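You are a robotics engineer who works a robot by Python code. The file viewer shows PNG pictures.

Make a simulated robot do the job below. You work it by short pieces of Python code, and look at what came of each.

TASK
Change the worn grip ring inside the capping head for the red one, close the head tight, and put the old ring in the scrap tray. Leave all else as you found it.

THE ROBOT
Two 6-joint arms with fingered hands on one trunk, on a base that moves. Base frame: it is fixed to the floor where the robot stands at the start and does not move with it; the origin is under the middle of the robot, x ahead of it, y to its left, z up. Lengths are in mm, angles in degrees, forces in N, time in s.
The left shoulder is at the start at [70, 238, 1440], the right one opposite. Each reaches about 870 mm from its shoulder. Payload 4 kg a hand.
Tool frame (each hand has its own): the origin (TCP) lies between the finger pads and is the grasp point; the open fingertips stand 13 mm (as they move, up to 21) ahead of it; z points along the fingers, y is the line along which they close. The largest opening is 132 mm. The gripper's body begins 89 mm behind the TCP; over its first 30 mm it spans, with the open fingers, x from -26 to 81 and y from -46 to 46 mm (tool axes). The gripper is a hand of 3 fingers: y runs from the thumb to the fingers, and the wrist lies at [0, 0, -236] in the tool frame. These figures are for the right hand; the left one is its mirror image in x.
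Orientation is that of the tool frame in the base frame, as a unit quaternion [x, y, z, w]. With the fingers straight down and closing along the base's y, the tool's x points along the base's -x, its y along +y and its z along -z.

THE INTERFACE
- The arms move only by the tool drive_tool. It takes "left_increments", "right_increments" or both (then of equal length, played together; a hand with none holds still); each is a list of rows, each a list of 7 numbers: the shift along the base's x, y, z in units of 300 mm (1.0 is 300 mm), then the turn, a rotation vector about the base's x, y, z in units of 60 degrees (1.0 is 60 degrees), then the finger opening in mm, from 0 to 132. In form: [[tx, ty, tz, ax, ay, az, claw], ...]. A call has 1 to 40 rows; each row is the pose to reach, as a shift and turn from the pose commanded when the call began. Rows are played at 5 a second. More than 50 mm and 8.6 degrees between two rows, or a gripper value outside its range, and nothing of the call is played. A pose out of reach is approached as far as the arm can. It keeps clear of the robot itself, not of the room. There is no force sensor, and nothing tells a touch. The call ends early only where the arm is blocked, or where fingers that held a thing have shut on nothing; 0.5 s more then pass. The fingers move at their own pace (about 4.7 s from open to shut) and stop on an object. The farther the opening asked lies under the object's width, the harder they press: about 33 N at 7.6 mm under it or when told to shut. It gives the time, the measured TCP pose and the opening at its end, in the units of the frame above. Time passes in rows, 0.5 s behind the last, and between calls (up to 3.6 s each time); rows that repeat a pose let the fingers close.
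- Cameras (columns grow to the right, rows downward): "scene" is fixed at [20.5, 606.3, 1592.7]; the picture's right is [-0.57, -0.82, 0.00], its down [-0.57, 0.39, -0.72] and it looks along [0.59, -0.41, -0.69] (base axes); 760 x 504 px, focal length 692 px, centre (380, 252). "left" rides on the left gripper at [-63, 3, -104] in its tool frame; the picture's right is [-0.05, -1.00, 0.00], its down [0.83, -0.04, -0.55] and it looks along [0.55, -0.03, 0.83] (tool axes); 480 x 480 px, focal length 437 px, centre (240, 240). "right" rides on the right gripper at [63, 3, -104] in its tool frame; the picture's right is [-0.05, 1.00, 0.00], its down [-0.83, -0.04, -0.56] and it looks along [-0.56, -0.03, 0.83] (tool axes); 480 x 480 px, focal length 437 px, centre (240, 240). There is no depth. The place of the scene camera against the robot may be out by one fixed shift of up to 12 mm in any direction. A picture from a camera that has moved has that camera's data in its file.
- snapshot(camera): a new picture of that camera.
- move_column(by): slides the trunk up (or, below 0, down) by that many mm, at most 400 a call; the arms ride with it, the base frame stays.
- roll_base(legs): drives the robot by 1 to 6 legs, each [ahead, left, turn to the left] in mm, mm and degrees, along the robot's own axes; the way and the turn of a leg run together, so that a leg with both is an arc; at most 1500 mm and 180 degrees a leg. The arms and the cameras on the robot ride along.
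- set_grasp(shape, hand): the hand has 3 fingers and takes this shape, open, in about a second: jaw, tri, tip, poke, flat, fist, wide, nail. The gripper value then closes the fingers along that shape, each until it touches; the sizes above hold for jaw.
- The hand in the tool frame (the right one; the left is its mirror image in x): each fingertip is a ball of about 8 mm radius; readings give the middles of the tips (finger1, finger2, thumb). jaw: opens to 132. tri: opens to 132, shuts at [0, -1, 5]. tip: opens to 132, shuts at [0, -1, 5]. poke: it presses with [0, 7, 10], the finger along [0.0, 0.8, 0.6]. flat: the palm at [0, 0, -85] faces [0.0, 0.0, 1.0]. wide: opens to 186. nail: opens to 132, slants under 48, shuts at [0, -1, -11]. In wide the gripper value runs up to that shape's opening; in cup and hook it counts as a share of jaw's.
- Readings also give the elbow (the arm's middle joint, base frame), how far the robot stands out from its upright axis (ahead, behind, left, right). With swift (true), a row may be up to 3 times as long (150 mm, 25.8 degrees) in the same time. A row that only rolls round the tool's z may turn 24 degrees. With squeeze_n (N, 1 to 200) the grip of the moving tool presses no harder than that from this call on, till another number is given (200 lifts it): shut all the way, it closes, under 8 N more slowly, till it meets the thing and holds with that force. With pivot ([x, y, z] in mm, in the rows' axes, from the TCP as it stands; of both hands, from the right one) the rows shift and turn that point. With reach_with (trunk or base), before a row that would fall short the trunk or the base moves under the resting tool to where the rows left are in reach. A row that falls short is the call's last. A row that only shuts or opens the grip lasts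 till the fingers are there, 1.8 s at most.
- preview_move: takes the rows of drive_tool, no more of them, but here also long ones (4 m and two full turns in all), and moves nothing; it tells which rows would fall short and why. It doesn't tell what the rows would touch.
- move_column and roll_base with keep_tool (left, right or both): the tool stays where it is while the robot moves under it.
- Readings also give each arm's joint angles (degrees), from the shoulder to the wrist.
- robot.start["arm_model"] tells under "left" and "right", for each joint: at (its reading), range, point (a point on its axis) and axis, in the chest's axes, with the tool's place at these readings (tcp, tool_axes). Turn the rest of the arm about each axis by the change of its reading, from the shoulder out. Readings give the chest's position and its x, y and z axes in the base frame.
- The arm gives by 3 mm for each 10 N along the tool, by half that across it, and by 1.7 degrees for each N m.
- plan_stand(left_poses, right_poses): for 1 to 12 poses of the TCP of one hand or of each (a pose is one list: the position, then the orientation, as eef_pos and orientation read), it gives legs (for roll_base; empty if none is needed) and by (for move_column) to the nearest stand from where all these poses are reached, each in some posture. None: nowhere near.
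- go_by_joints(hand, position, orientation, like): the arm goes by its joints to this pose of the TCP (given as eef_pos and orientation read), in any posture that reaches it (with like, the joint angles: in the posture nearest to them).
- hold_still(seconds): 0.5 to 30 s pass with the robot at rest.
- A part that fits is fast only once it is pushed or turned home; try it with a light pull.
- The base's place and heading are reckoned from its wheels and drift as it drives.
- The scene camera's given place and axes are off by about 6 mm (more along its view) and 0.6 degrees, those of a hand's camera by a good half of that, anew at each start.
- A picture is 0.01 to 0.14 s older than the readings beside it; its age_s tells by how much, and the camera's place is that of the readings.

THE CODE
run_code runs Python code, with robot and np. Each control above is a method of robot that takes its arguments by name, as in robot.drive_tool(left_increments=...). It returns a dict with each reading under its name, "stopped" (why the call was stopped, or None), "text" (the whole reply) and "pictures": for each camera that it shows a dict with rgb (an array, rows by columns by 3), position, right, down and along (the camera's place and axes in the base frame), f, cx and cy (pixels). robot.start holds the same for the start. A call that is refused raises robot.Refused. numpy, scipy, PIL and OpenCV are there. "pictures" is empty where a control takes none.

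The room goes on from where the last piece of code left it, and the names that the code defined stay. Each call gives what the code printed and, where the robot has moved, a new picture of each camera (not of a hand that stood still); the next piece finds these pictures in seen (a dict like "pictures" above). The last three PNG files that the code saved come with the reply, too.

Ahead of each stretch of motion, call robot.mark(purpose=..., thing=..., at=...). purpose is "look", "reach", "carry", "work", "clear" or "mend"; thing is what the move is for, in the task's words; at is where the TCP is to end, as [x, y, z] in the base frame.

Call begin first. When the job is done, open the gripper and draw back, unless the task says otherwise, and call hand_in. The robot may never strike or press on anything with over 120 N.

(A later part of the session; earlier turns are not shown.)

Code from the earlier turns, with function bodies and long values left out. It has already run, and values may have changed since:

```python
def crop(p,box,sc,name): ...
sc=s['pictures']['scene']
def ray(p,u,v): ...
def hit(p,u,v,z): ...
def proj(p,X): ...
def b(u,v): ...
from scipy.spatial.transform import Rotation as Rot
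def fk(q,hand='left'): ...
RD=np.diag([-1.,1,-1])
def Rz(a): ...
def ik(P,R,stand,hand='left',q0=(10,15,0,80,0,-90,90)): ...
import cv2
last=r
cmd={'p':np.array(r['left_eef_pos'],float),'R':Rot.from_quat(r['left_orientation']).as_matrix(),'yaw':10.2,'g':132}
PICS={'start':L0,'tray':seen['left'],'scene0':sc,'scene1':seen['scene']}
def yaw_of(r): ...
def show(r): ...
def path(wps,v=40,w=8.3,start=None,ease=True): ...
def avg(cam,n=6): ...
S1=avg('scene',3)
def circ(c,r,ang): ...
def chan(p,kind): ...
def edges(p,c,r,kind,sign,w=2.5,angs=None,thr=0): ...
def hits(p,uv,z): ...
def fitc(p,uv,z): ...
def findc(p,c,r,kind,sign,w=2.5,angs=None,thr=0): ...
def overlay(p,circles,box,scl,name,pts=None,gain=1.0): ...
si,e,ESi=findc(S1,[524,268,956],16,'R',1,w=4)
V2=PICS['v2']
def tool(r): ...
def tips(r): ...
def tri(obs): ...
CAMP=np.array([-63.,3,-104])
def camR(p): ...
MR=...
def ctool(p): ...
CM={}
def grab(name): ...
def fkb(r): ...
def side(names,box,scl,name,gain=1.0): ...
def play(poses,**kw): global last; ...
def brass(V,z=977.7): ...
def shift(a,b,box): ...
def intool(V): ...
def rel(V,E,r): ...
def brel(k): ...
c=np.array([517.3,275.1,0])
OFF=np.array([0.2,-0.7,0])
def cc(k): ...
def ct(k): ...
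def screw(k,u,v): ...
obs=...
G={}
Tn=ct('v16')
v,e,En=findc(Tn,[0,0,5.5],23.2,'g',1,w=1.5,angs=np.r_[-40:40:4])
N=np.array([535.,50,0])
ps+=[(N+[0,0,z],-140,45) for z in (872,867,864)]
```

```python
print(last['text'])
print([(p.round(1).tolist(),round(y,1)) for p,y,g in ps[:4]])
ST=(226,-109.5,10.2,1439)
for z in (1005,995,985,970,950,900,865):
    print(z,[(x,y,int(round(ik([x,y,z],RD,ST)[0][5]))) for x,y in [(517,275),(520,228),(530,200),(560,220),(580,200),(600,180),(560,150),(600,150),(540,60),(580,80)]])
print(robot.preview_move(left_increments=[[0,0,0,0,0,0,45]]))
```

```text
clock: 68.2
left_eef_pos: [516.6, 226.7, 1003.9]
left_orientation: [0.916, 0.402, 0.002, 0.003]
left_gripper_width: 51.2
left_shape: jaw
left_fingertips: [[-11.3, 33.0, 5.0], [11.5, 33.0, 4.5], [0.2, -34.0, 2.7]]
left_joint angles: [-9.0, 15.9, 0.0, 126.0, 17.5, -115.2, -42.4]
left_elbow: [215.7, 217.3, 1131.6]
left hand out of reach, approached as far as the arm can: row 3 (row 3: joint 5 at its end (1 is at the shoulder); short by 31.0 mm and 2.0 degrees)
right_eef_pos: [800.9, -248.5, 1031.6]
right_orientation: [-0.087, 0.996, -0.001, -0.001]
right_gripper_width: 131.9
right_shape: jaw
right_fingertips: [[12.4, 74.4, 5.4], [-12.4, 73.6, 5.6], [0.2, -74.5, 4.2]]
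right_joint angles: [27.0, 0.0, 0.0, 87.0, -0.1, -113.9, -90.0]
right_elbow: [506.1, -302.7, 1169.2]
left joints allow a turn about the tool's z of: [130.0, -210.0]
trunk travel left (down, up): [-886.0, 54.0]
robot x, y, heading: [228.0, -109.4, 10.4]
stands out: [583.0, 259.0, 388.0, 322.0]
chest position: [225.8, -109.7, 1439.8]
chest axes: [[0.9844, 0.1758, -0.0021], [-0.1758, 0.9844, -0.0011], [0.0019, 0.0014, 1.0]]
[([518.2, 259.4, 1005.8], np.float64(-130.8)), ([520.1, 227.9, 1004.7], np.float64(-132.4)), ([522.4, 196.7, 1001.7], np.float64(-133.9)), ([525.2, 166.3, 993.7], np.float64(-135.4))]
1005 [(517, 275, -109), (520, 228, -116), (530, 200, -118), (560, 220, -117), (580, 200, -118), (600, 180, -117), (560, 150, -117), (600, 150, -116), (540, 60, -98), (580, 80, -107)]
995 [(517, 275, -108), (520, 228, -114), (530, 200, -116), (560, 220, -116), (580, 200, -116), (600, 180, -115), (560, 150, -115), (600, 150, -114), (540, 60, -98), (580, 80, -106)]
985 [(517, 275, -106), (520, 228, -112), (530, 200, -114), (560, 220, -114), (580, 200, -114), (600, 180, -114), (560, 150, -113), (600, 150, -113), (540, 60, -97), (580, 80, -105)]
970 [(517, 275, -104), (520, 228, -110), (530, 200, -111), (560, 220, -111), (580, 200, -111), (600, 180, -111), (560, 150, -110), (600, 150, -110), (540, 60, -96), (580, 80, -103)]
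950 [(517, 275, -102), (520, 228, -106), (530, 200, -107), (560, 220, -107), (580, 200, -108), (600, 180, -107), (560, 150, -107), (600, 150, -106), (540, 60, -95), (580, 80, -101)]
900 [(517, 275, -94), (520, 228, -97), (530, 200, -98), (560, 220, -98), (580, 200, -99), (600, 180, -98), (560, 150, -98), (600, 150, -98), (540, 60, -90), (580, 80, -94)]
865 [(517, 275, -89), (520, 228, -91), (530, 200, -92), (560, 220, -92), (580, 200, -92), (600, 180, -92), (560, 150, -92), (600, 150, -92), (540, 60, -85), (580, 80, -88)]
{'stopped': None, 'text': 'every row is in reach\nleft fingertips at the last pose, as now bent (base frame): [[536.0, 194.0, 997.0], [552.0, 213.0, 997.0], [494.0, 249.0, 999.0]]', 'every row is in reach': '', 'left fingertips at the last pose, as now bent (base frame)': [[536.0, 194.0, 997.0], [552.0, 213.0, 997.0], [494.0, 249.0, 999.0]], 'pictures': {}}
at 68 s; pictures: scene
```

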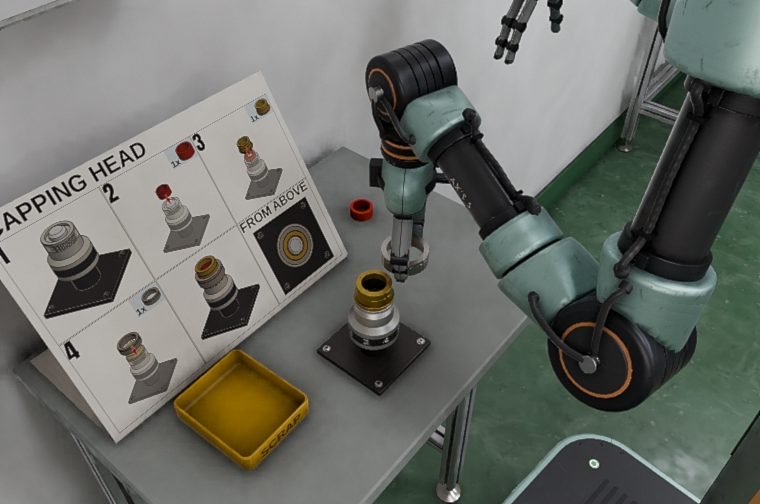

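```python
for P in ([745,143,862],[500,470,880],[535,50,864]): print(ik(P,RD,(226,-109.5,10.2,1469))[:2])
robot.mark(purpose='carry',thing='nut of the capping head',at=[535,50,864])
r=robot.move_column(by=30,keep_tool='left'); last=r; print(r['text'])
KEY='left fingertips at the last pose, as now bent (base frame)'
def cmd_pose():
    out=[]
    for d in (np.arange(10)+.5)/10:
        sh=np.array([d,d,d-10]); out.append(np.array(robot.preview_move(left_increments=[[*map(float,sh/300),0,0,0,float(cmd['g'])]])[KEY])-sh)
    W=np.mean(out,0); Tt=np.array(last['left_fingertips'])
    R,e=Rot.align_vectors(W-W.mean(0),Tt-Tt.mean(0)); R=R.as_matrix(); p=W.mean(0)-R@Tt.mean(0)
    print('cmd pose',p.round(2),'z',R[:2,2].round(4),'yaw',np.degrees(np.arctan2(-R[1,0],-R[0,0])).round(2),'res',round(e,3),np.ptp(out,axis=0).max().round(2))
    return p,R
cp,cR=cmd_pose()
```

```text
(array([ 31.4460852 ,  -8.07430429,   0.        ,  41.80162598,
        -7.08960834, -73.74055387,  86.04563321]), np.float64(5.655052168338406e-13))
(array([ -4.06577986,  40.55245316,   0.        ,  73.76281244,
        42.54002367, -73.87312412,  68.87895109]), np.float64(5.789649179289719e-11))
(array([-14.96277499, -24.9712476 ,   0.        ,  95.4585888 ,
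       -24.40097771, -80.12326032,  77.4547199 ]), np.float64(2.9961546887488406e-11))
clock: 69.3
left_eef_pos: [517.7, 227.0, 1004.8]
left_orientation: [0.915, 0.403, 0.001, 0.002]
left_gripper_width: 51.2
left_shape: jaw
left_fingertips: [[-11.3, 33.0, 5.0], [11.5, 33.0, 4.5], [0.2, -34.0, 2.7]]
left_joint angles: [-10.8, 14.0, 0.0, 122.0, 14.7, -109.9, -44.8]
left_elbow: [211.0, 203.2, 1160.7]
right_eef_pos: [801.5, -250.6, 1061.2]
right_orientation: [-0.087, 0.996, -0.001, -0.002]
right_gripper_width: 131.9
right_shape: jaw
right_fingertips: [[12.4, 74.4, 5.4], [-12.4, 73.6, 5.6], [0.2, -74.5, 4.2]]
right_joint angles: [27.0, 0.0, 0.0, 86.8, -0.1, -113.8, -90.0]
right_elbow: [502.6, -301.9, 1198.9]
trunk travel left (down, up): [-916.0, 24.0]
robot x, y, heading: [228.0, -109.4, 10.4]
stands out: [584.0, 259.0, 375.0, 323.0]
chest position: [226.7, -110.6, 1470.5]
chest axes: [[0.9844, 0.1758, -0.0022], [-0.1758, 0.9844, -0.0002], [0.0021, 0.0006, 1.0]]
cmd pose [ 517.71  226.39 1003.58] z [-0.0091 -0.0224] yaw -132.19 res 1.074 0.9
at 69 s; pictures: scene, right
```

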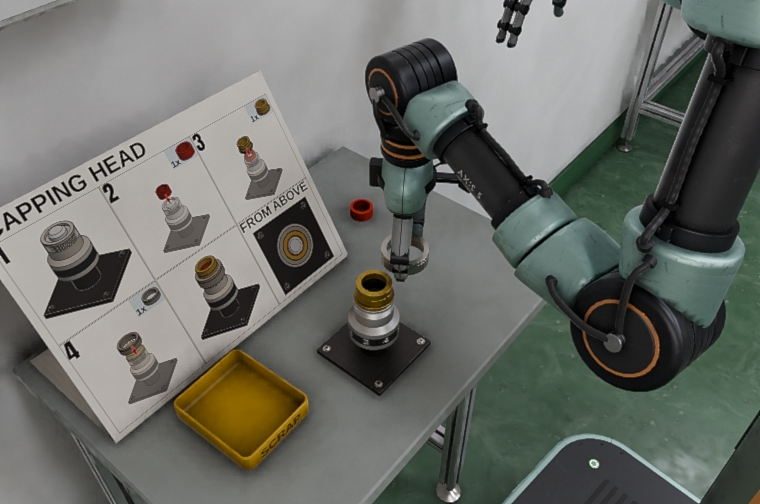

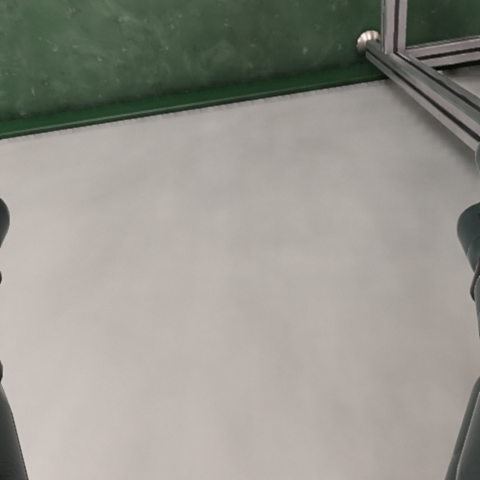

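```python
def ptips(rv):
    out=[]
    for d in (np.arange(5)+.5)/5:
        sh=np.array([d,d,d-10]); out.append(np.array(robot.preview_move(left_increments=[[*map(float,sh/300),*[float(a/60) for a in rv],float(cmd['g'])]])[KEY])-sh)
    return np.mean(out,0)
def cmd_tcp(sg=1):
    W0=ptips([0,0,0]); A=[];B=[]
    for rv in ([0,0,150*sg],[60,0,0],[0,-60,0]):
        R=Rot.from_rotvec(rv,degrees=True).as_matrix(); W=ptips(rv)
        for a,b_ in zip(W0,W): A.append(np.eye(3)-R); B.append(b_-R@a)
    return np.linalg.lstsq(np.vstack(A),np.hstack(B),rcond=None)[:2]
cp=cmd_tcp(); print(cp)
cmd.update(p=np.array([519.5,228.3,1004.3]),yaw=-132.5)
def play(poses,tilt=None,**kw):
    global last
    for i in range(0,len(poses),40):
        ch=poses[i:i+40]; rows=[]
        for j,(p,y,g) in enumerate(ch):
            rv=np.array([0,0,y-cmd['yaw']],float)
            if tilt is not None and i==0:
                rv=(Rot.from_rotvec(rv,degrees=True)*Rot.from_rotvec(np.array([*tilt,0])*min(1,(j+1)/min(4,len(ch))),degrees=True)).as_rotvec(degrees=True)
            rows.append([float(v) for v in [*((np.array(p,float)-cmd['p'])/300),*(rv/60),g]])
        pv=robot.preview_move(left_increments=rows)
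        if 'every row is in reach' not in pv['text']: print(pv['text']); raise RuntimeError('preview')
        r=robot.drive_tool(left_increments=rows,**kw)
        p,y,g=ch[-1]; cmd.update(p=np.array(p,float),yaw=y,R=Rz(y)@RD,g=g); last=r
        show(r)
        if r['stopped'] or 'out of reach' in r['text']:
            print(r['text']); raise RuntimeError('stopped')
    return r
N=np.array([555.,70,0])
ps=path([((527,185,996),-134,45),(N+[-2,8,915],-140,45),(N+[0,0,880],-140,45)],v=35)
ps+=[(N+[0,0,z],-140,45) for z in (872,867,864)]
r=play(ps)
grab('n1')
side(['v16','n1'],(60,60,420,350),2.6,'a.png',1.4)
```

```text
(array([ 517.48557775,  226.70181486, 1003.86888807]), array([0.06560105]))
left hand would fall short: row 4, 5, 6, 7, 8, 9, 10, 11 (row 4: the arm would meet the robot's body; short by 30.0 mm and 2.0 degrees; no clear posture reaches the last pose from here; it does with the base -71.0 mm ahead and -71.0 to the left; it does with the tool turned by [-15.0, 1.0, 0.0] degrees about the base axes; with reach_with the robot looks for a place from which the rows are in reach)
left fingertips at the last pose, as now bent (base frame): [[566.0, 35.0, 859.0], [583.0, 51.0, 859.0], [531.0, 94.0, 860.0]]
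Traceback (most recent call last):
  File "code29", line 34, in <module>
    r=play(ps)
  File "code29", line 24, in play
    if 'every row is in reach' not in pv['text']: print(pv['text']); raise RuntimeError('preview')
                                                                     ^^^^^^^^^^^^^^^^^^^^^^^^^^^^^
RuntimeError: preview
at 69 s; pictures: scene
```

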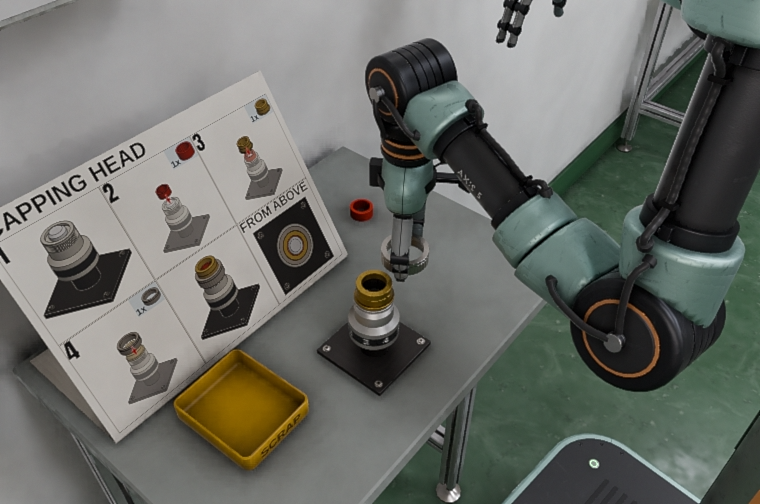

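```python
def pv(wps):
    rows=[[float(v) for v in [*((np.array(p,float)-cmd['p'])/300),0,0,(y-cmd['yaw'])/60,cmd['g']]] for p,y in wps]
    return robot.preview_move(left_increments=rows)['text']
ys=[90,110,130,150,170,190,330,400,470]
print('    ',ys)
for x in (420,500,550,600,650,700,745):
    print(x,['ok' if 'every row' in pv([((x,y,864),-130)]) else '--' for y in ys])
print(pv([((600,220,990),-110),((745,143,900),-70),((745,143,864),-70)]))
print('red',hit(sc,*b(430,158),850+20),hit(V2,470,355,870), 'head',hit(sc,373.8,284,977.5))
print('tray',[hit(S1,u,v,875)[:2].round() for u,v in [(234,348),(311,397),(248,464),(172,403)]])
print('plate',[hit(S1,u,v,856)[:2].round() for u,v in [(317,350),(380,393),(431,341)]])
print('board',hit(sc,347,255,850),hit(sc,116,443,850))
```

```text
[90, 110, 130, 150, 170, 190, 330, 400, 470]
420 ['--', '--', 'ok', 'ok', 'ok', 'ok', 'ok', 'ok', 'ok']
500 ['--', '--', '--', 'ok', 'ok', 'ok', 'ok', 'ok', 'ok']
550 ['--', '--', '--', 'ok', 'ok', 'ok', 'ok', 'ok', 'ok']
600 ['--', '--', '--', 'ok', 'ok', 'ok', 'ok', 'ok', 'ok']
650 ['--', '--', '--', 'ok', 'ok', 'ok', 'ok', 'ok', 'ok']
700 ['--', '--', 'ok', 'ok', 'ok', 'ok', 'ok', 'ok', '--']
745 ['--', '--', 'ok', 'ok', 'ok', 'ok', '--', '--', '--']
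every row is in reach
left fingertips at the last pose, as now bent (base frame): [[779.0, 142.0, 859.0], [770.0, 164.0, 859.0], [711.0, 130.0, 860.0]]
red [746.35665857 140.83778001 870.        ] [750.20031041 138.51498693 870.        ] head [506.73080849 279.54757113 977.5       ]
tray [array([596., 441.]), array([473., 397.]), array([436., 501.]), array([562., 541.])]
plate [array([545., 346.]), array([441., 316.]), array([471., 211.])]
board [682.05963645 211.08727701 850.        ] [565.76220155 615.92603269 850.        ]
at 69 s; pictures: scene
```

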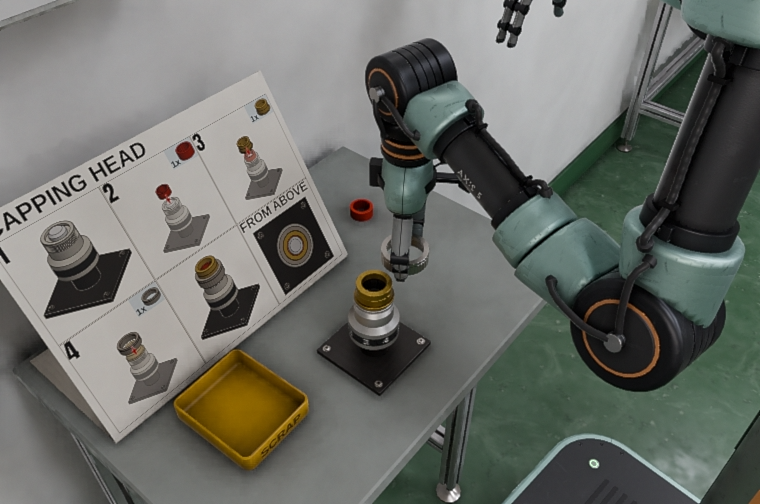

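```python
N=np.array([530.,153,0])
robot.mark(purpose='carry',thing='nut of the capping head',at=[530,153,864])
ps=path([((526,180,990),-126,45),(N+[0,0,930],-117,45),(N+[0,0,880],-115,45)],v=35)
ps+=[(N+[0,0,z],-115,45) for z in (872,867,864)]
r=play(ps)
grab('n1')
side(['v16','n1'],(60,60,420,350),2.6,'a.png',1.4)
side(['n1_s'],(380,230,500,340),9,'b.png',1.2)
```

```text
t 71.6 stop None pos [527.5 150.7 864.4] cmd [530. 153. 864.] yaw -114.9 (-115.0) z [ 0.0049 -0.004 ] w 51.2 tips [[-11.3, 33.0, 5.0], [11.5, 33.0, 4.5], [0.2, -34.0, 2.7]] q [-12.6, -6.1, 0.0, 98.7, -5.7, -85.8, -35.9] chest 1471.0
n1 camTCP [528.8  152.34 863.59] d [-1.2  -0.66 -0.41] z [ 0.0037 -0.0035] dyaw 0.08
at 72 s; pictures: scene, left, a.png, b.png
```

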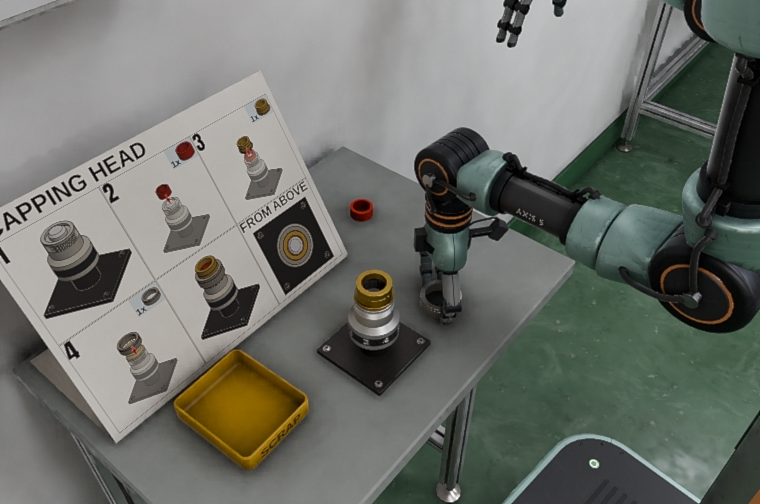

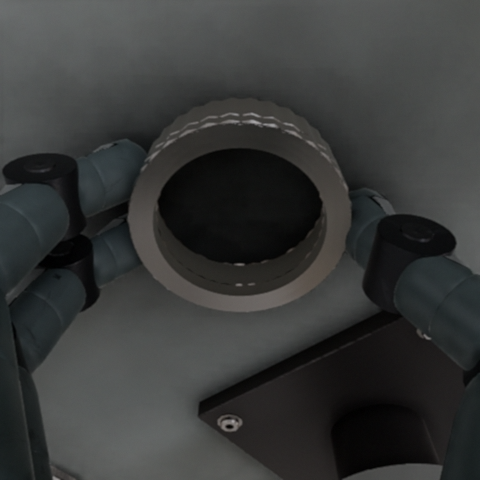

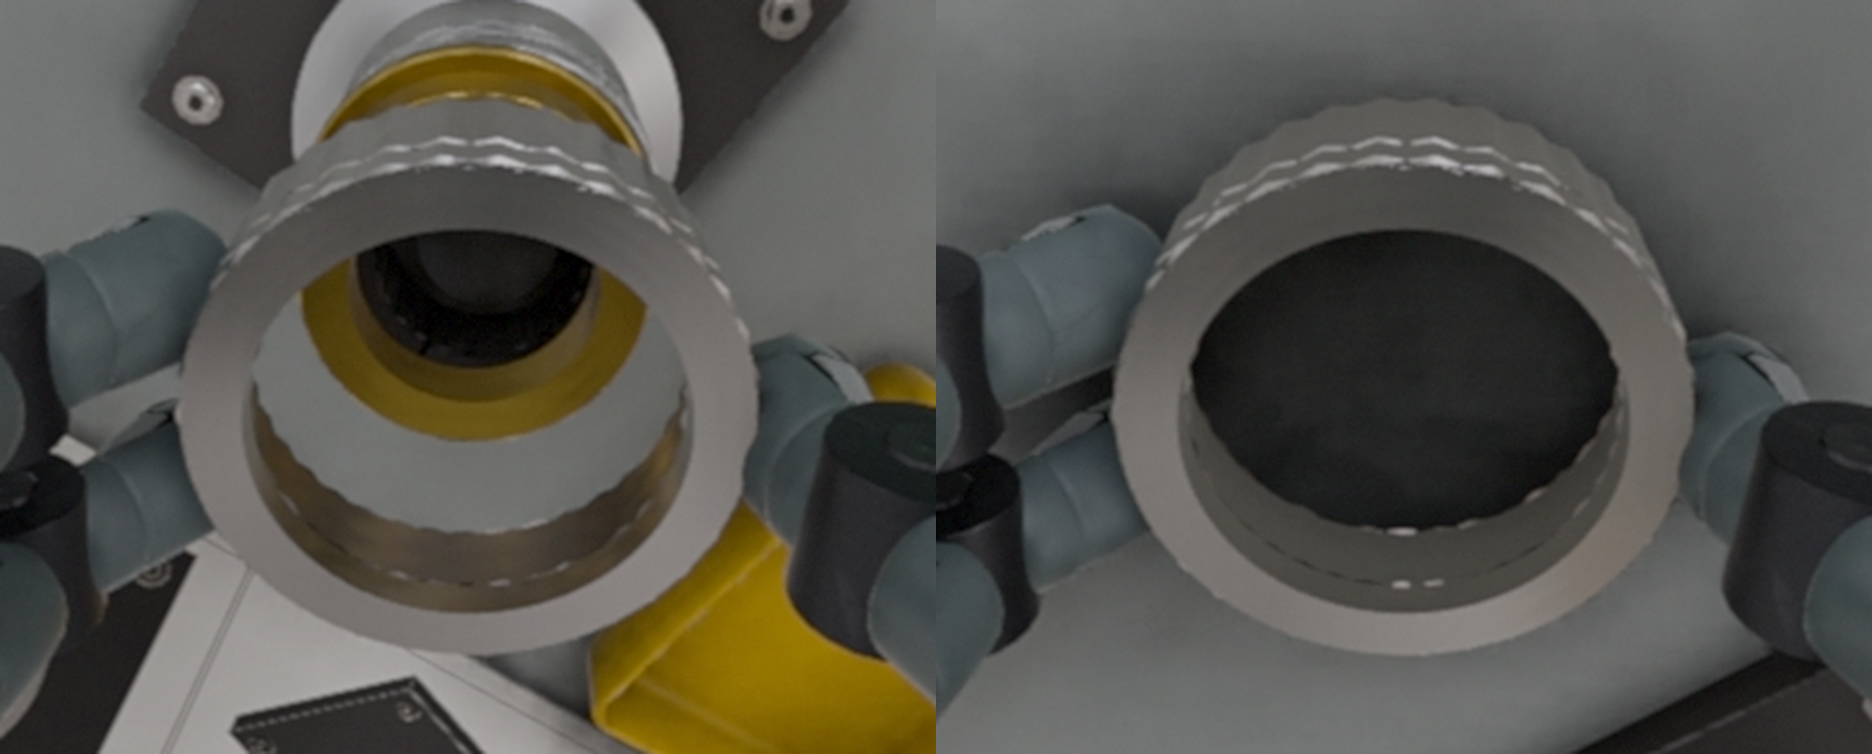

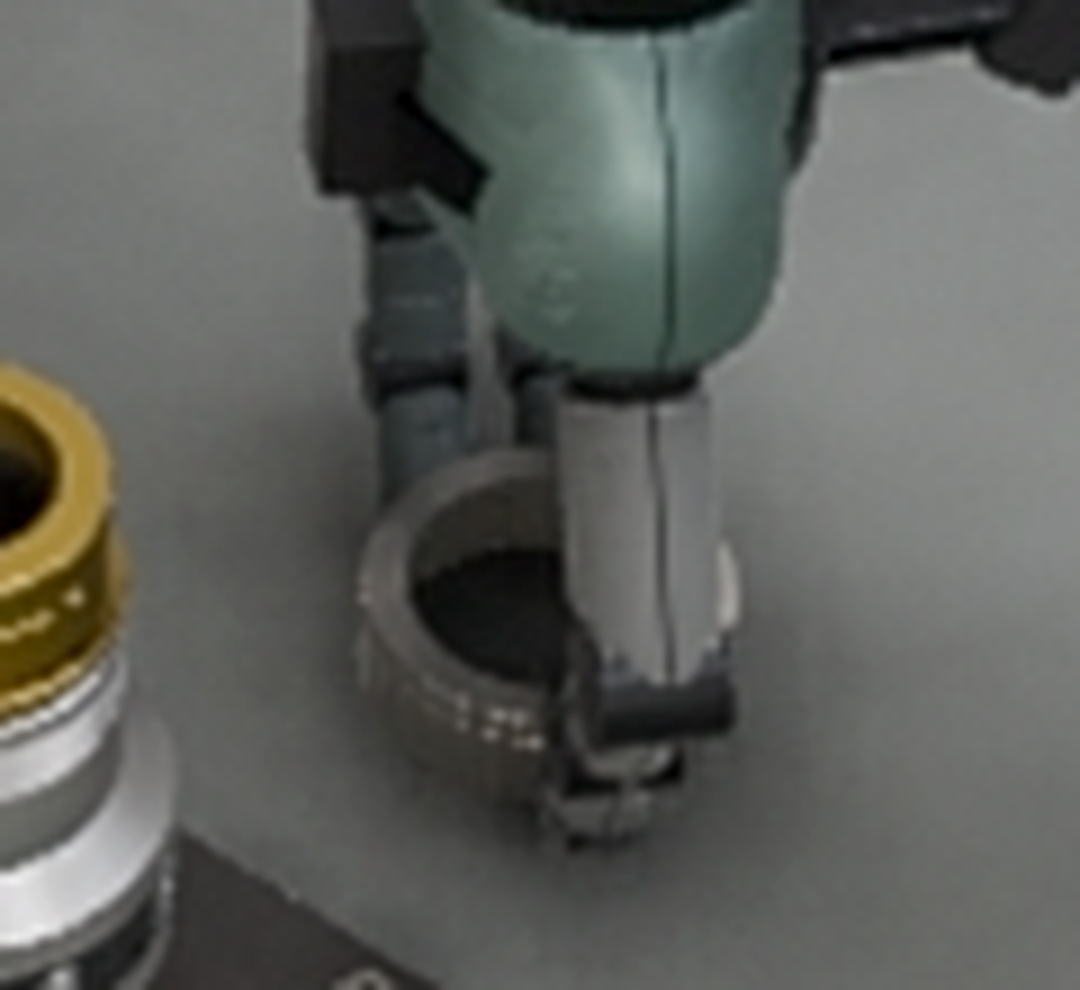

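```python
for z in (847,850,853): print(z,hit(cc('n1'),198.5,417,z).round(1),hit(cc('n1'),199.5,404,z+6).round(1),hit(cc('n1'),229.5,425.5,z+9).round(1))
robot.mark(purpose='clear',thing='nut of the capping head',at=[530,153,900])
r=play([(N+[0,0,864],-115,72)])
grab('n2')
side(['n1','n2'],(60,60,420,350),2.6,'a.png',1.4)
for k in ('n1','n2'):
    v,e,E=findc(ct(k),[0,0,5.5],23.2,'g',1,w=1.5,angs=np.r_[-60:60:3]); print(v,e)
```

```text
847 [591.2 252.4 847. ] [582.7 236.5 853. ] [575.1 251.1 856. ]
850 [589.1 248.5 850. ] [580.8 232.8 856. ] [573.2 246.9 859. ]
853 [587.  244.6 853. ] [578.8 229.1 859. ] [571.4 242.8 862. ]
t 72.8 stop None pos [527.2 150.7 864.7] cmd [530. 153. 864.] yaw -114.9 (-115.0) z [ 0.0022 -0.0034] w 71.3 tips [[-11.3, 43.8, 4.7], [12.3, 43.4, 5.3], [-0.3, -44.8, 3.8]] q [-12.6, -6.1, 0.0, 98.7, -5.7, -85.9, -35.9] chest 1471.0
n2 camTCP [528.56 152.32 863.87] d [-1.44 -0.68 -0.13] z [ 0.0032 -0.0036] dyaw 0.07
[ 0.36652941  0.58985586 22.95821923] 0.002827346070496617
[ 1.24765089 -0.03404049 22.68150261] 0.006705191804185162
at 73 s; pictures: scene, left, a.png
```

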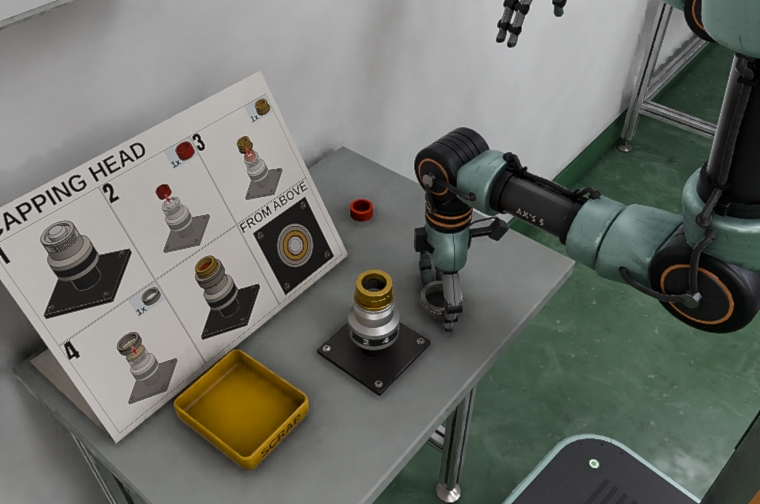

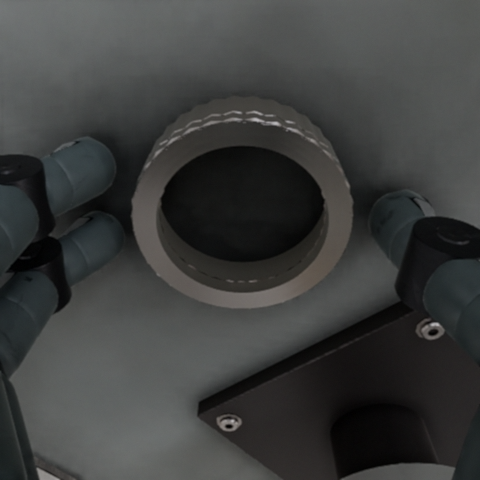

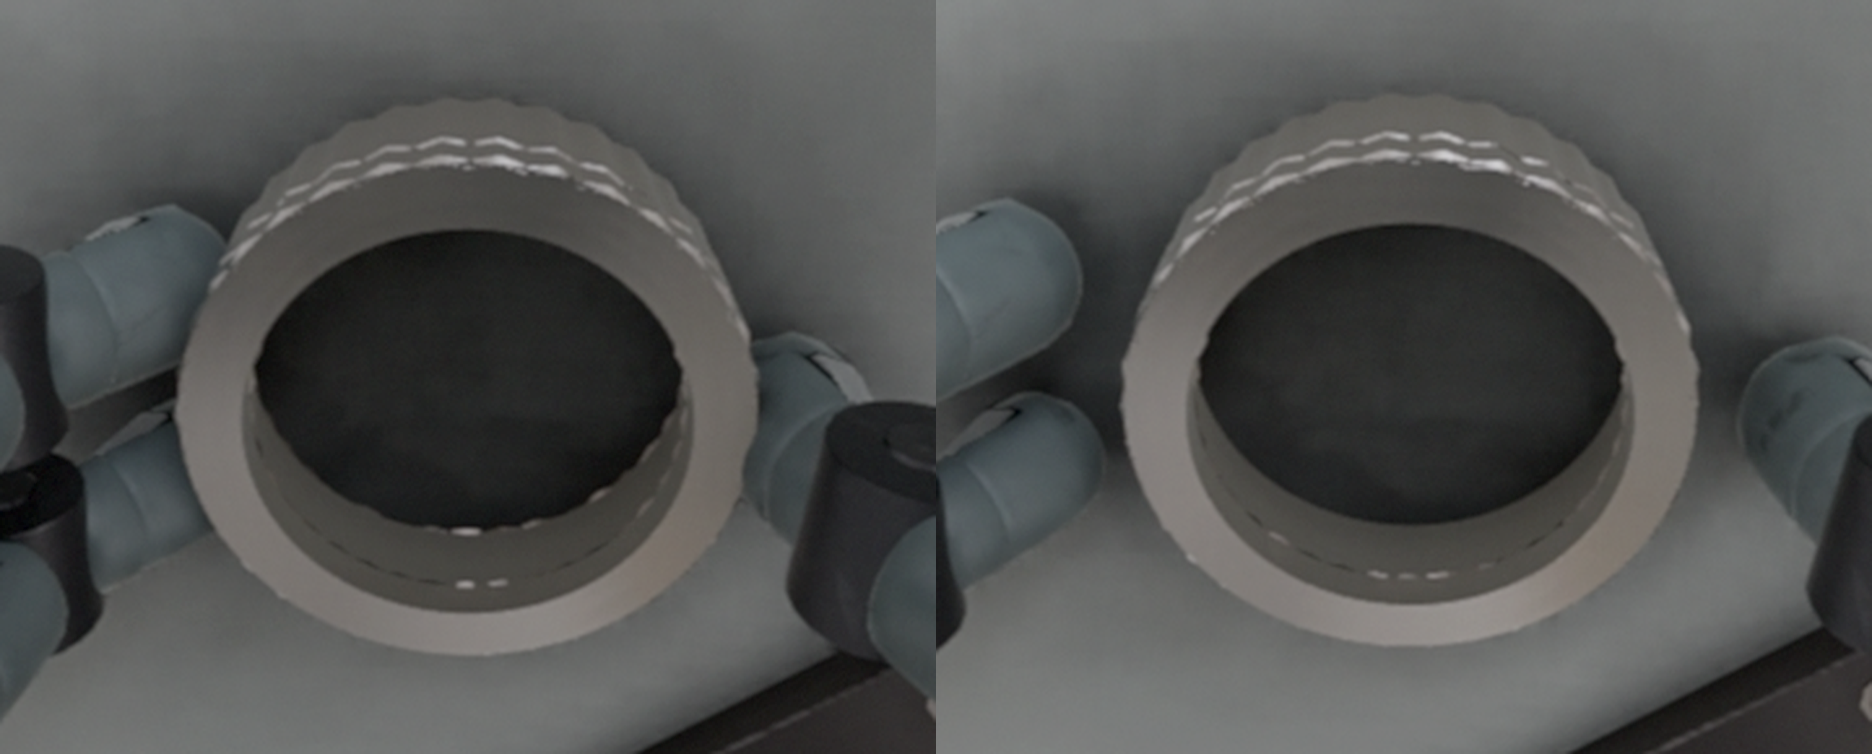

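```python
H=np.array([517.3,275.2,0])
robot.mark(purpose='reach',thing='brass sleeve of the capping head',at=[517,275,975])
r=play(path([(N+[0,0,905],-113,72),((527,180,985),-95,70),((521,235,1004),-75,68),(H+[0,0,1000],-60,66)],v=38),tilt=(0.17,0.35))
grab('b1'); W=brel('b1')
side(['b1'],(120,20,380,280),4,'a.png',1.3)
def S(k):
    q=dict(PICS[k]); q['position']=q['position']+SOFF; return q
si=fitc(S1,ESi,977.5)[0]; SOFF=np.r_[H[:2]-si[:2],0]; print(si,SOFF)
overlay(S('b1_s'),[],(335,255,415,345),12,'b.png',pts=proj(S('b1_s'),[H+[-0.823*rr,0.568*rr,z] for rr,z in [(22.5,977.5),(22.5,967.5),(22.5,957.5),(25,952.5),(25,947.5),(25,942.5)]]))
```

```text
t 75.1 stop None pos [514.6 274.1 999.5] cmd [ 517.3  275.2 1000. ] yaw -60.1 (-60.0) z [-0.0059  0.0057] w 65.9 tips [[-12.1, 40.5, 5.3], [12.7, 40.8, 4.0], [-0.3, -41.8, 3.8]] q [-10.9, 26.7, 0.0, 118.4, 26.8, -104.7, 32.4] chest 1471.1
b1 camTCP [516.6  275.39 999.41] d [-0.7   0.19 -0.59] z [-0.005   0.0044] dyaw -0.13
b1 brass rel [  1.62  -1.1  -21.99] in cmd frame [517.66 273.77 978.01] 0.057
[507.31378163 279.3508826   15.56408829] [ 9.98621837 -4.1508826   0.        ]
at 75 s; pictures: scene, left, a.png, b.png
```

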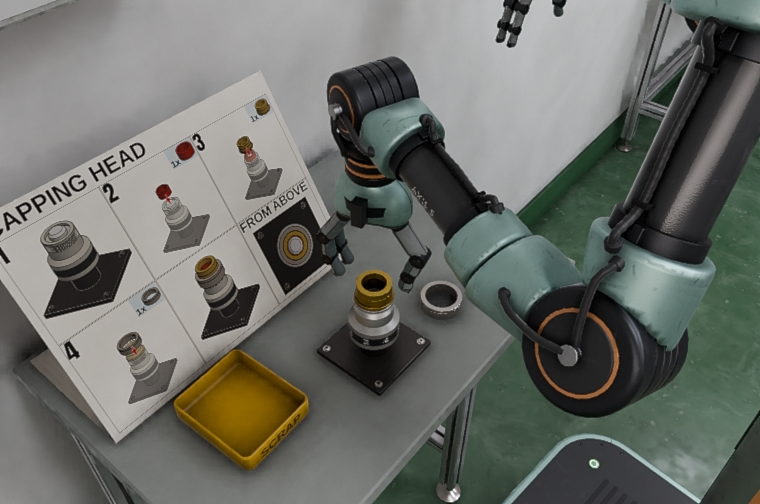

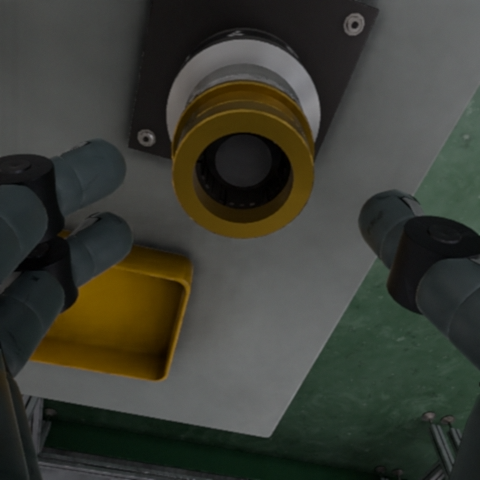

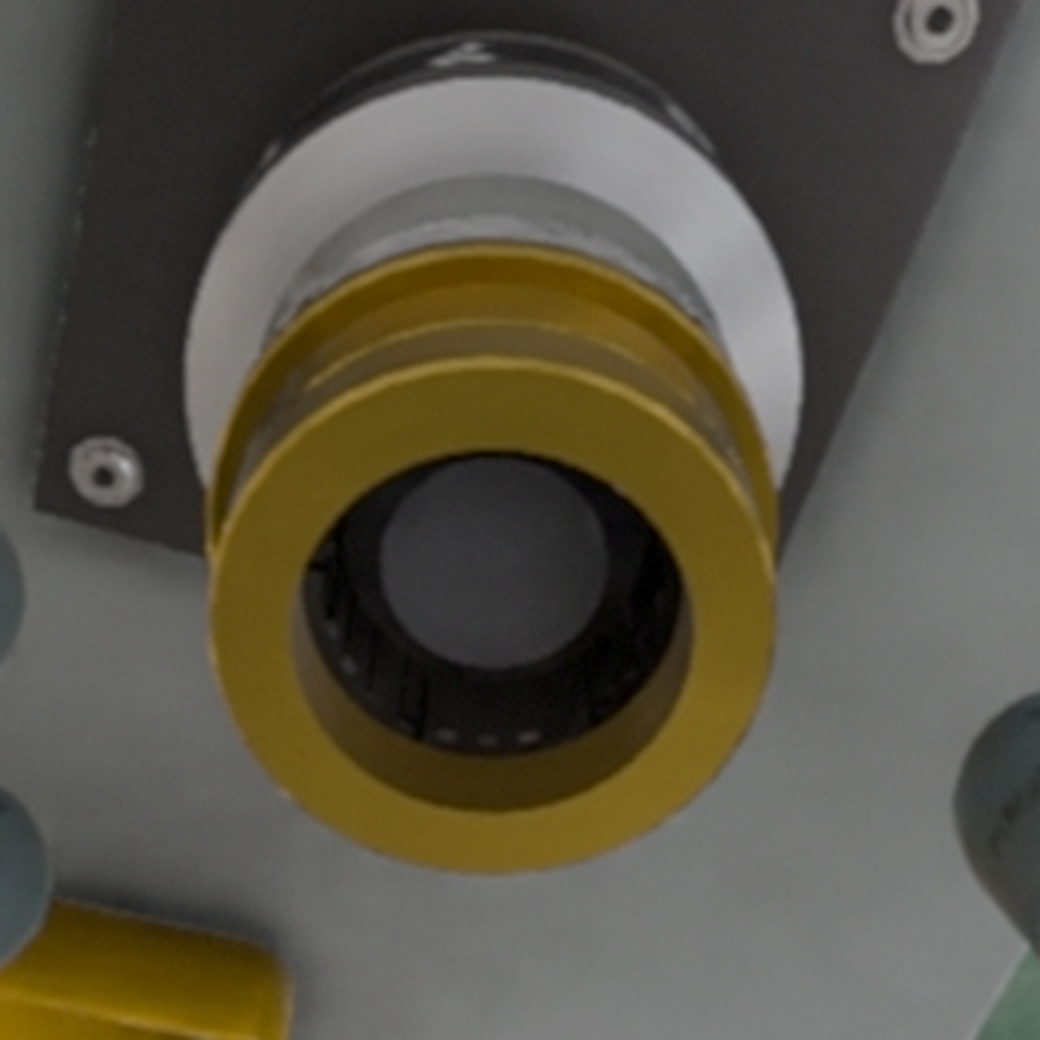

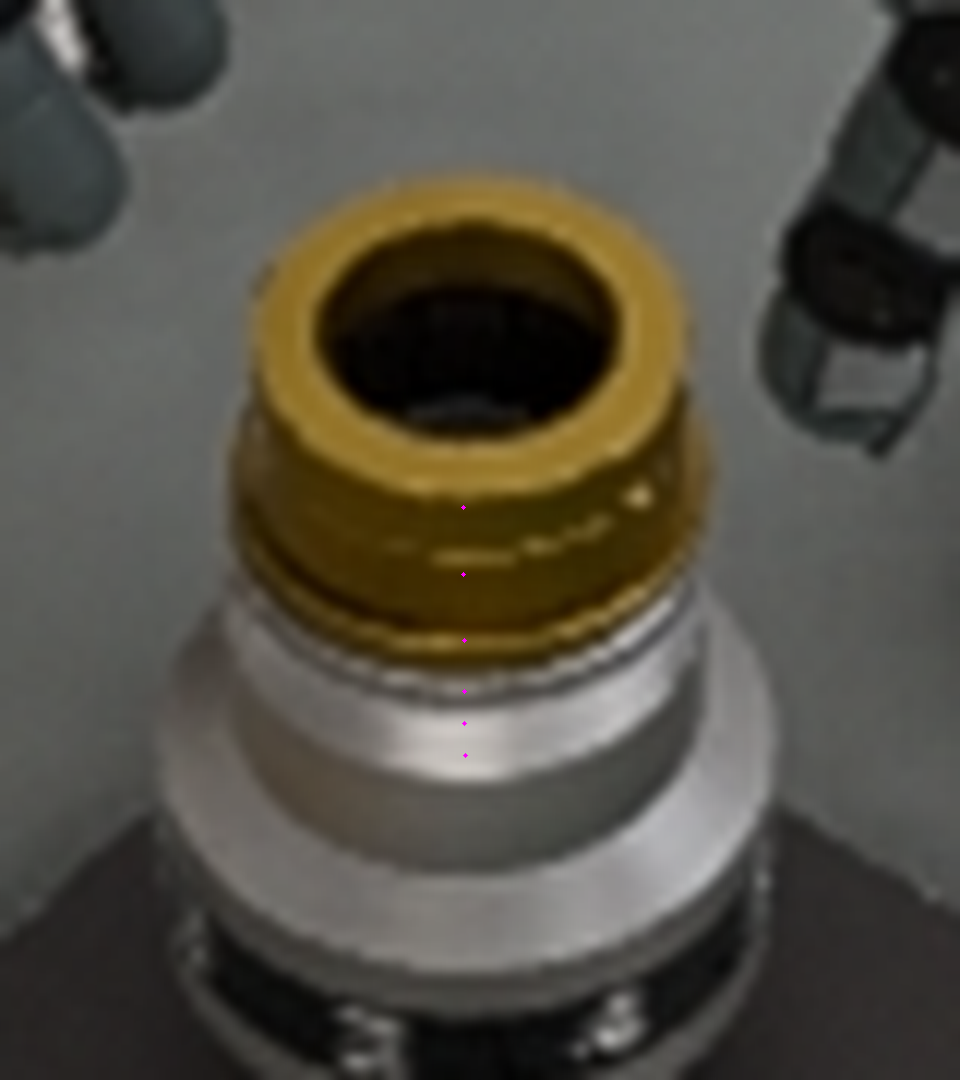

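```python
H=np.array([517.4,274.4,0])
r=play(path([(H+[0,0,975.5],-60,62)],v=14),tilt=(-0.15,-0.1))
grab('b2'); W=brel('b2')
d=W[:2]-H[:2]; print(d)
if np.linalg.norm(d)<2.5:
    H[:2]=W[:2]
    r=play([(H+[0,0,975.5],-60,55),(H+[0,0,975.5],-60,25)])
    grab('b3'); brel('b3')
    side(['b2','b3'],(60,20,420,350),2.6,'a.png',1.4)
    side(['b2_s','b3_s'],(325,230,425,365),8,'b.png')
```

```text
t 76.2 stop None pos [516.1 272.7 974.4] cmd [517.4 274.4 975.5] yaw -60.3 (-60.0) z [ 0.0007 -0.0027] w 61.4 tips [[-11.9, 39.5, 5.3], [12.0, 38.5, 4.7], [0.2, -40.1, 4.0]] q [-11.8, 24.5, 0.0, 115.0, 24.5, -100.8, 30.0] chest 1471.1
b2 camTCP [518.59 274.36 974.  ] d [ 1.19 -0.04 -1.5 ] z [ 0.0025 -0.0023] dyaw -0.25
b2 brass rel [ 0.26 -0.54  3.23] in cmd frame [517.57 274.43 978.73] 0.05
[0.17238113 0.03004723]
t 77.8 stop None pos [515.9 272.8 974.9] cmd [517.6 274.4 975.5] yaw -60.3 (-60.0) z [0. 0.] w 37.2 tips [[-12.1, 26.8, 5.6], [12.4, 25.6, 4.9], [0.1, -25.4, 3.3]] q [-11.8, 24.5, 0.0, 115.1, 24.5, -100.9, 30.0] chest 1471.0
b3 camTCP [518.34 274.51 974.55] d [ 0.76  0.08 -0.95] z [ 0.0021 -0.0018] dyaw -0.24
b3 brass rel [0.52 0.76 3.67] in cmd frame [519.   274.88 979.17] 0.061
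at 78 s; pictures: scene, left, a.png, b.png
```

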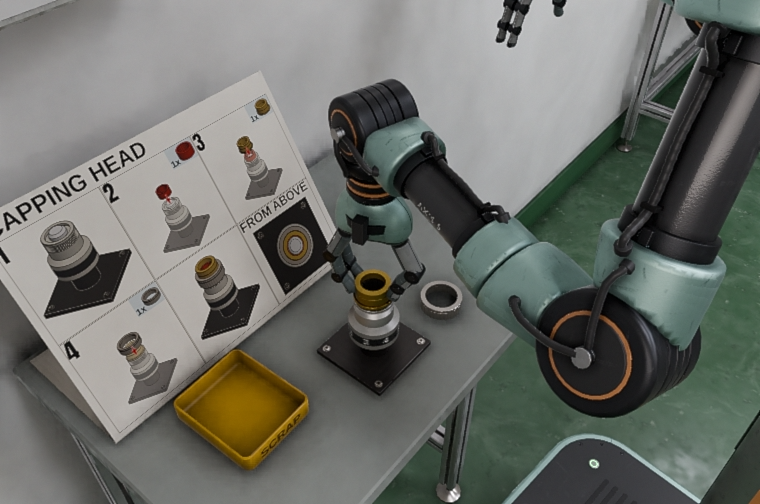

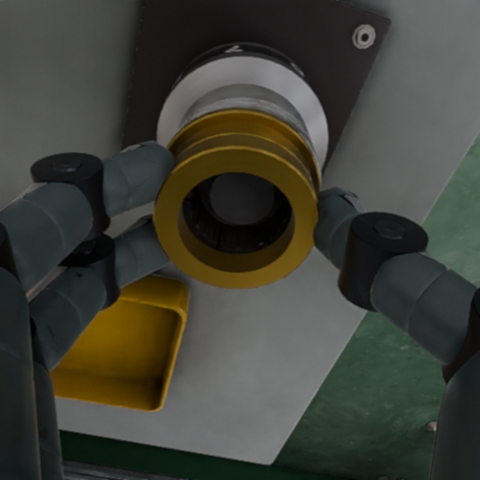

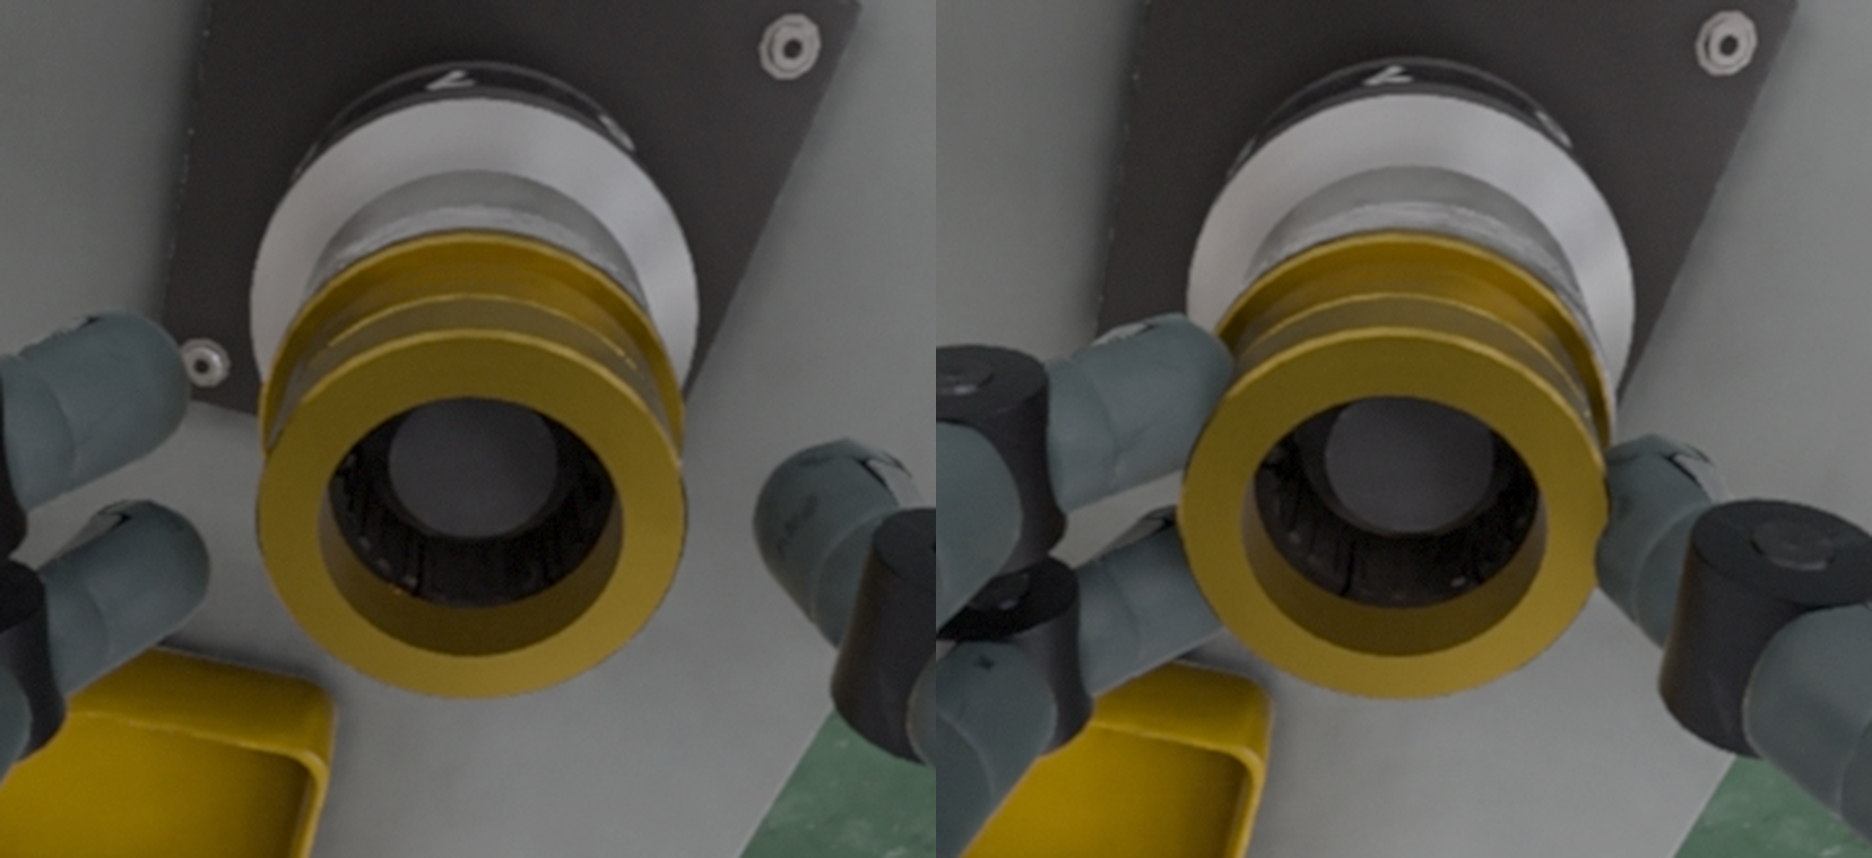

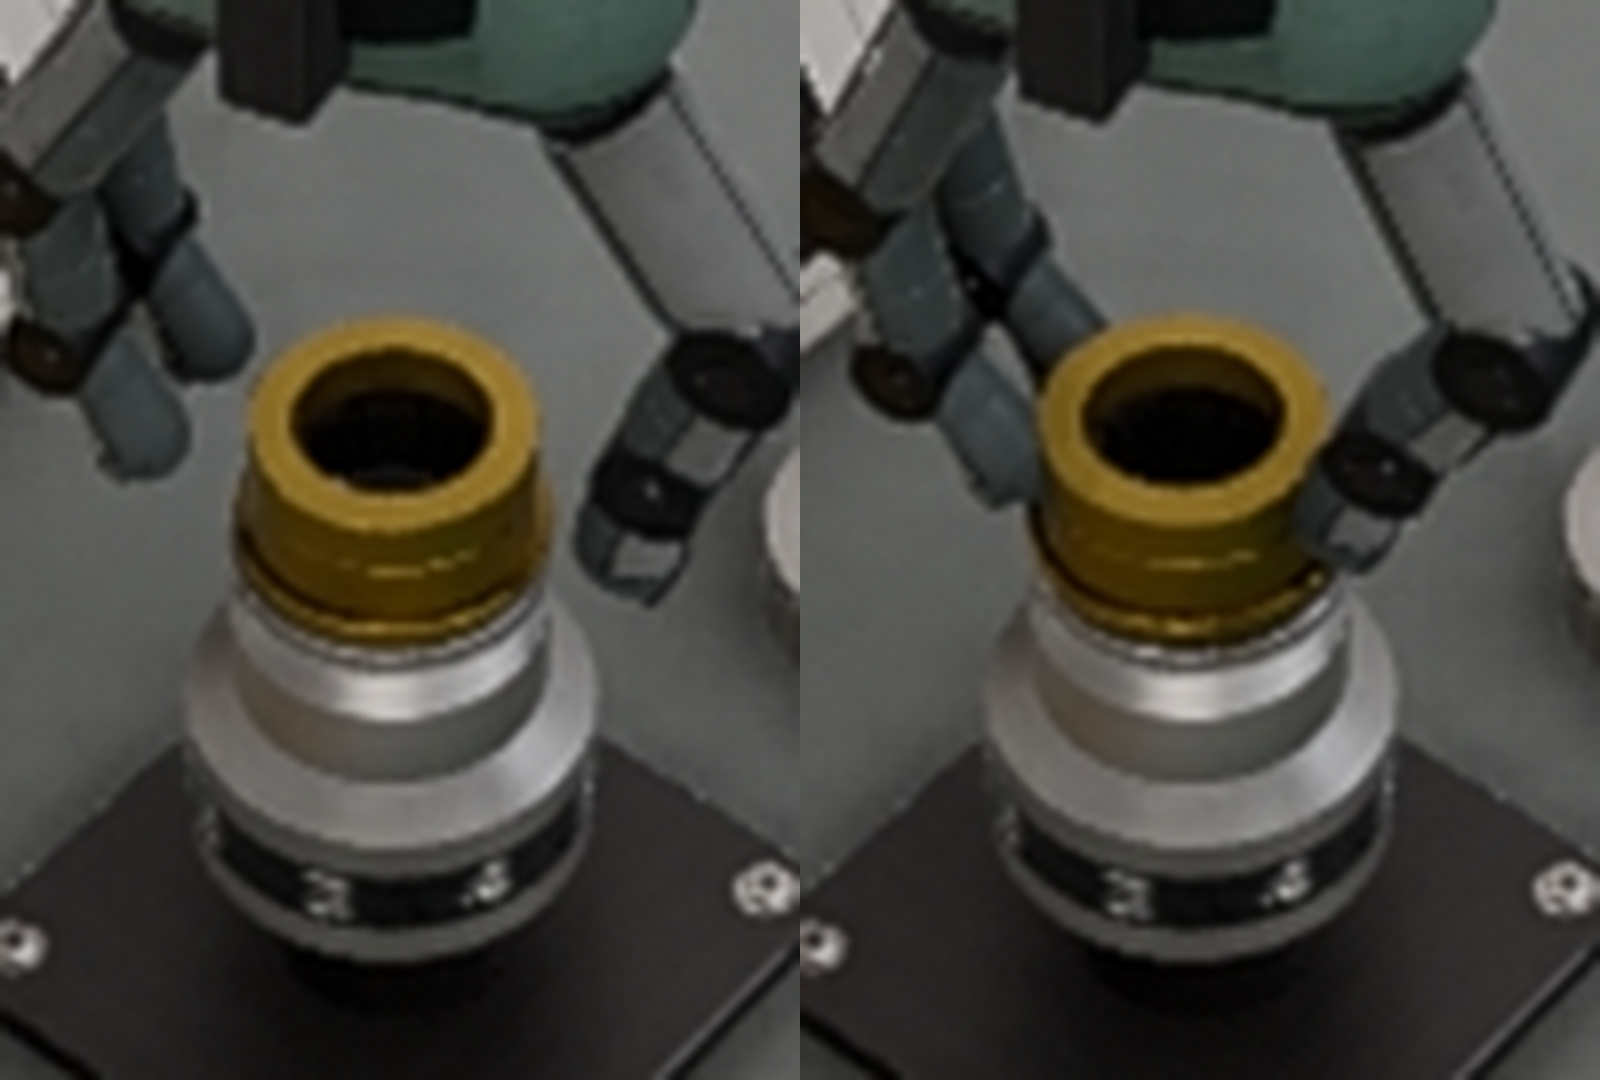

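```python
robot.mark(purpose='carry',thing='brass sleeve of the capping head',at=[637,156,880])
HB=H+[-0.7,-0.4,0]
r=play([(HB+[0,0,z],-60,25) for z in (978,982,987,993,1000,1007,1012)])
grab('b4')
side(['b3','b4'],(60,20,420,350),2.6,'a.png',1.4)
side(['b3_s','b4_s'],(325,230,425,365),8,'b.png')
```

```text
t 79.6 stop None pos [ 516.2  273.7 1011.1] cmd [ 516.9  274.  1012. ] yaw -60.3 (-60.0) z [0.0027 0.0007] w 37.1 tips [[-12.1, 26.8, 5.6], [12.4, 25.6, 4.9], [0.1, -25.4, 3.3]] q [-10.6, 28.5, 0.0, 120.1, 29.1, -105.6, 34.0] chest 1471.1
b4 camTCP [ 517.77  276.04 1012.33] d [0.9  2.01 0.33] z [0.0024 0.0003] dyaw -0.24
at 80 s; pictures: scene, left, a.png, b.png
```

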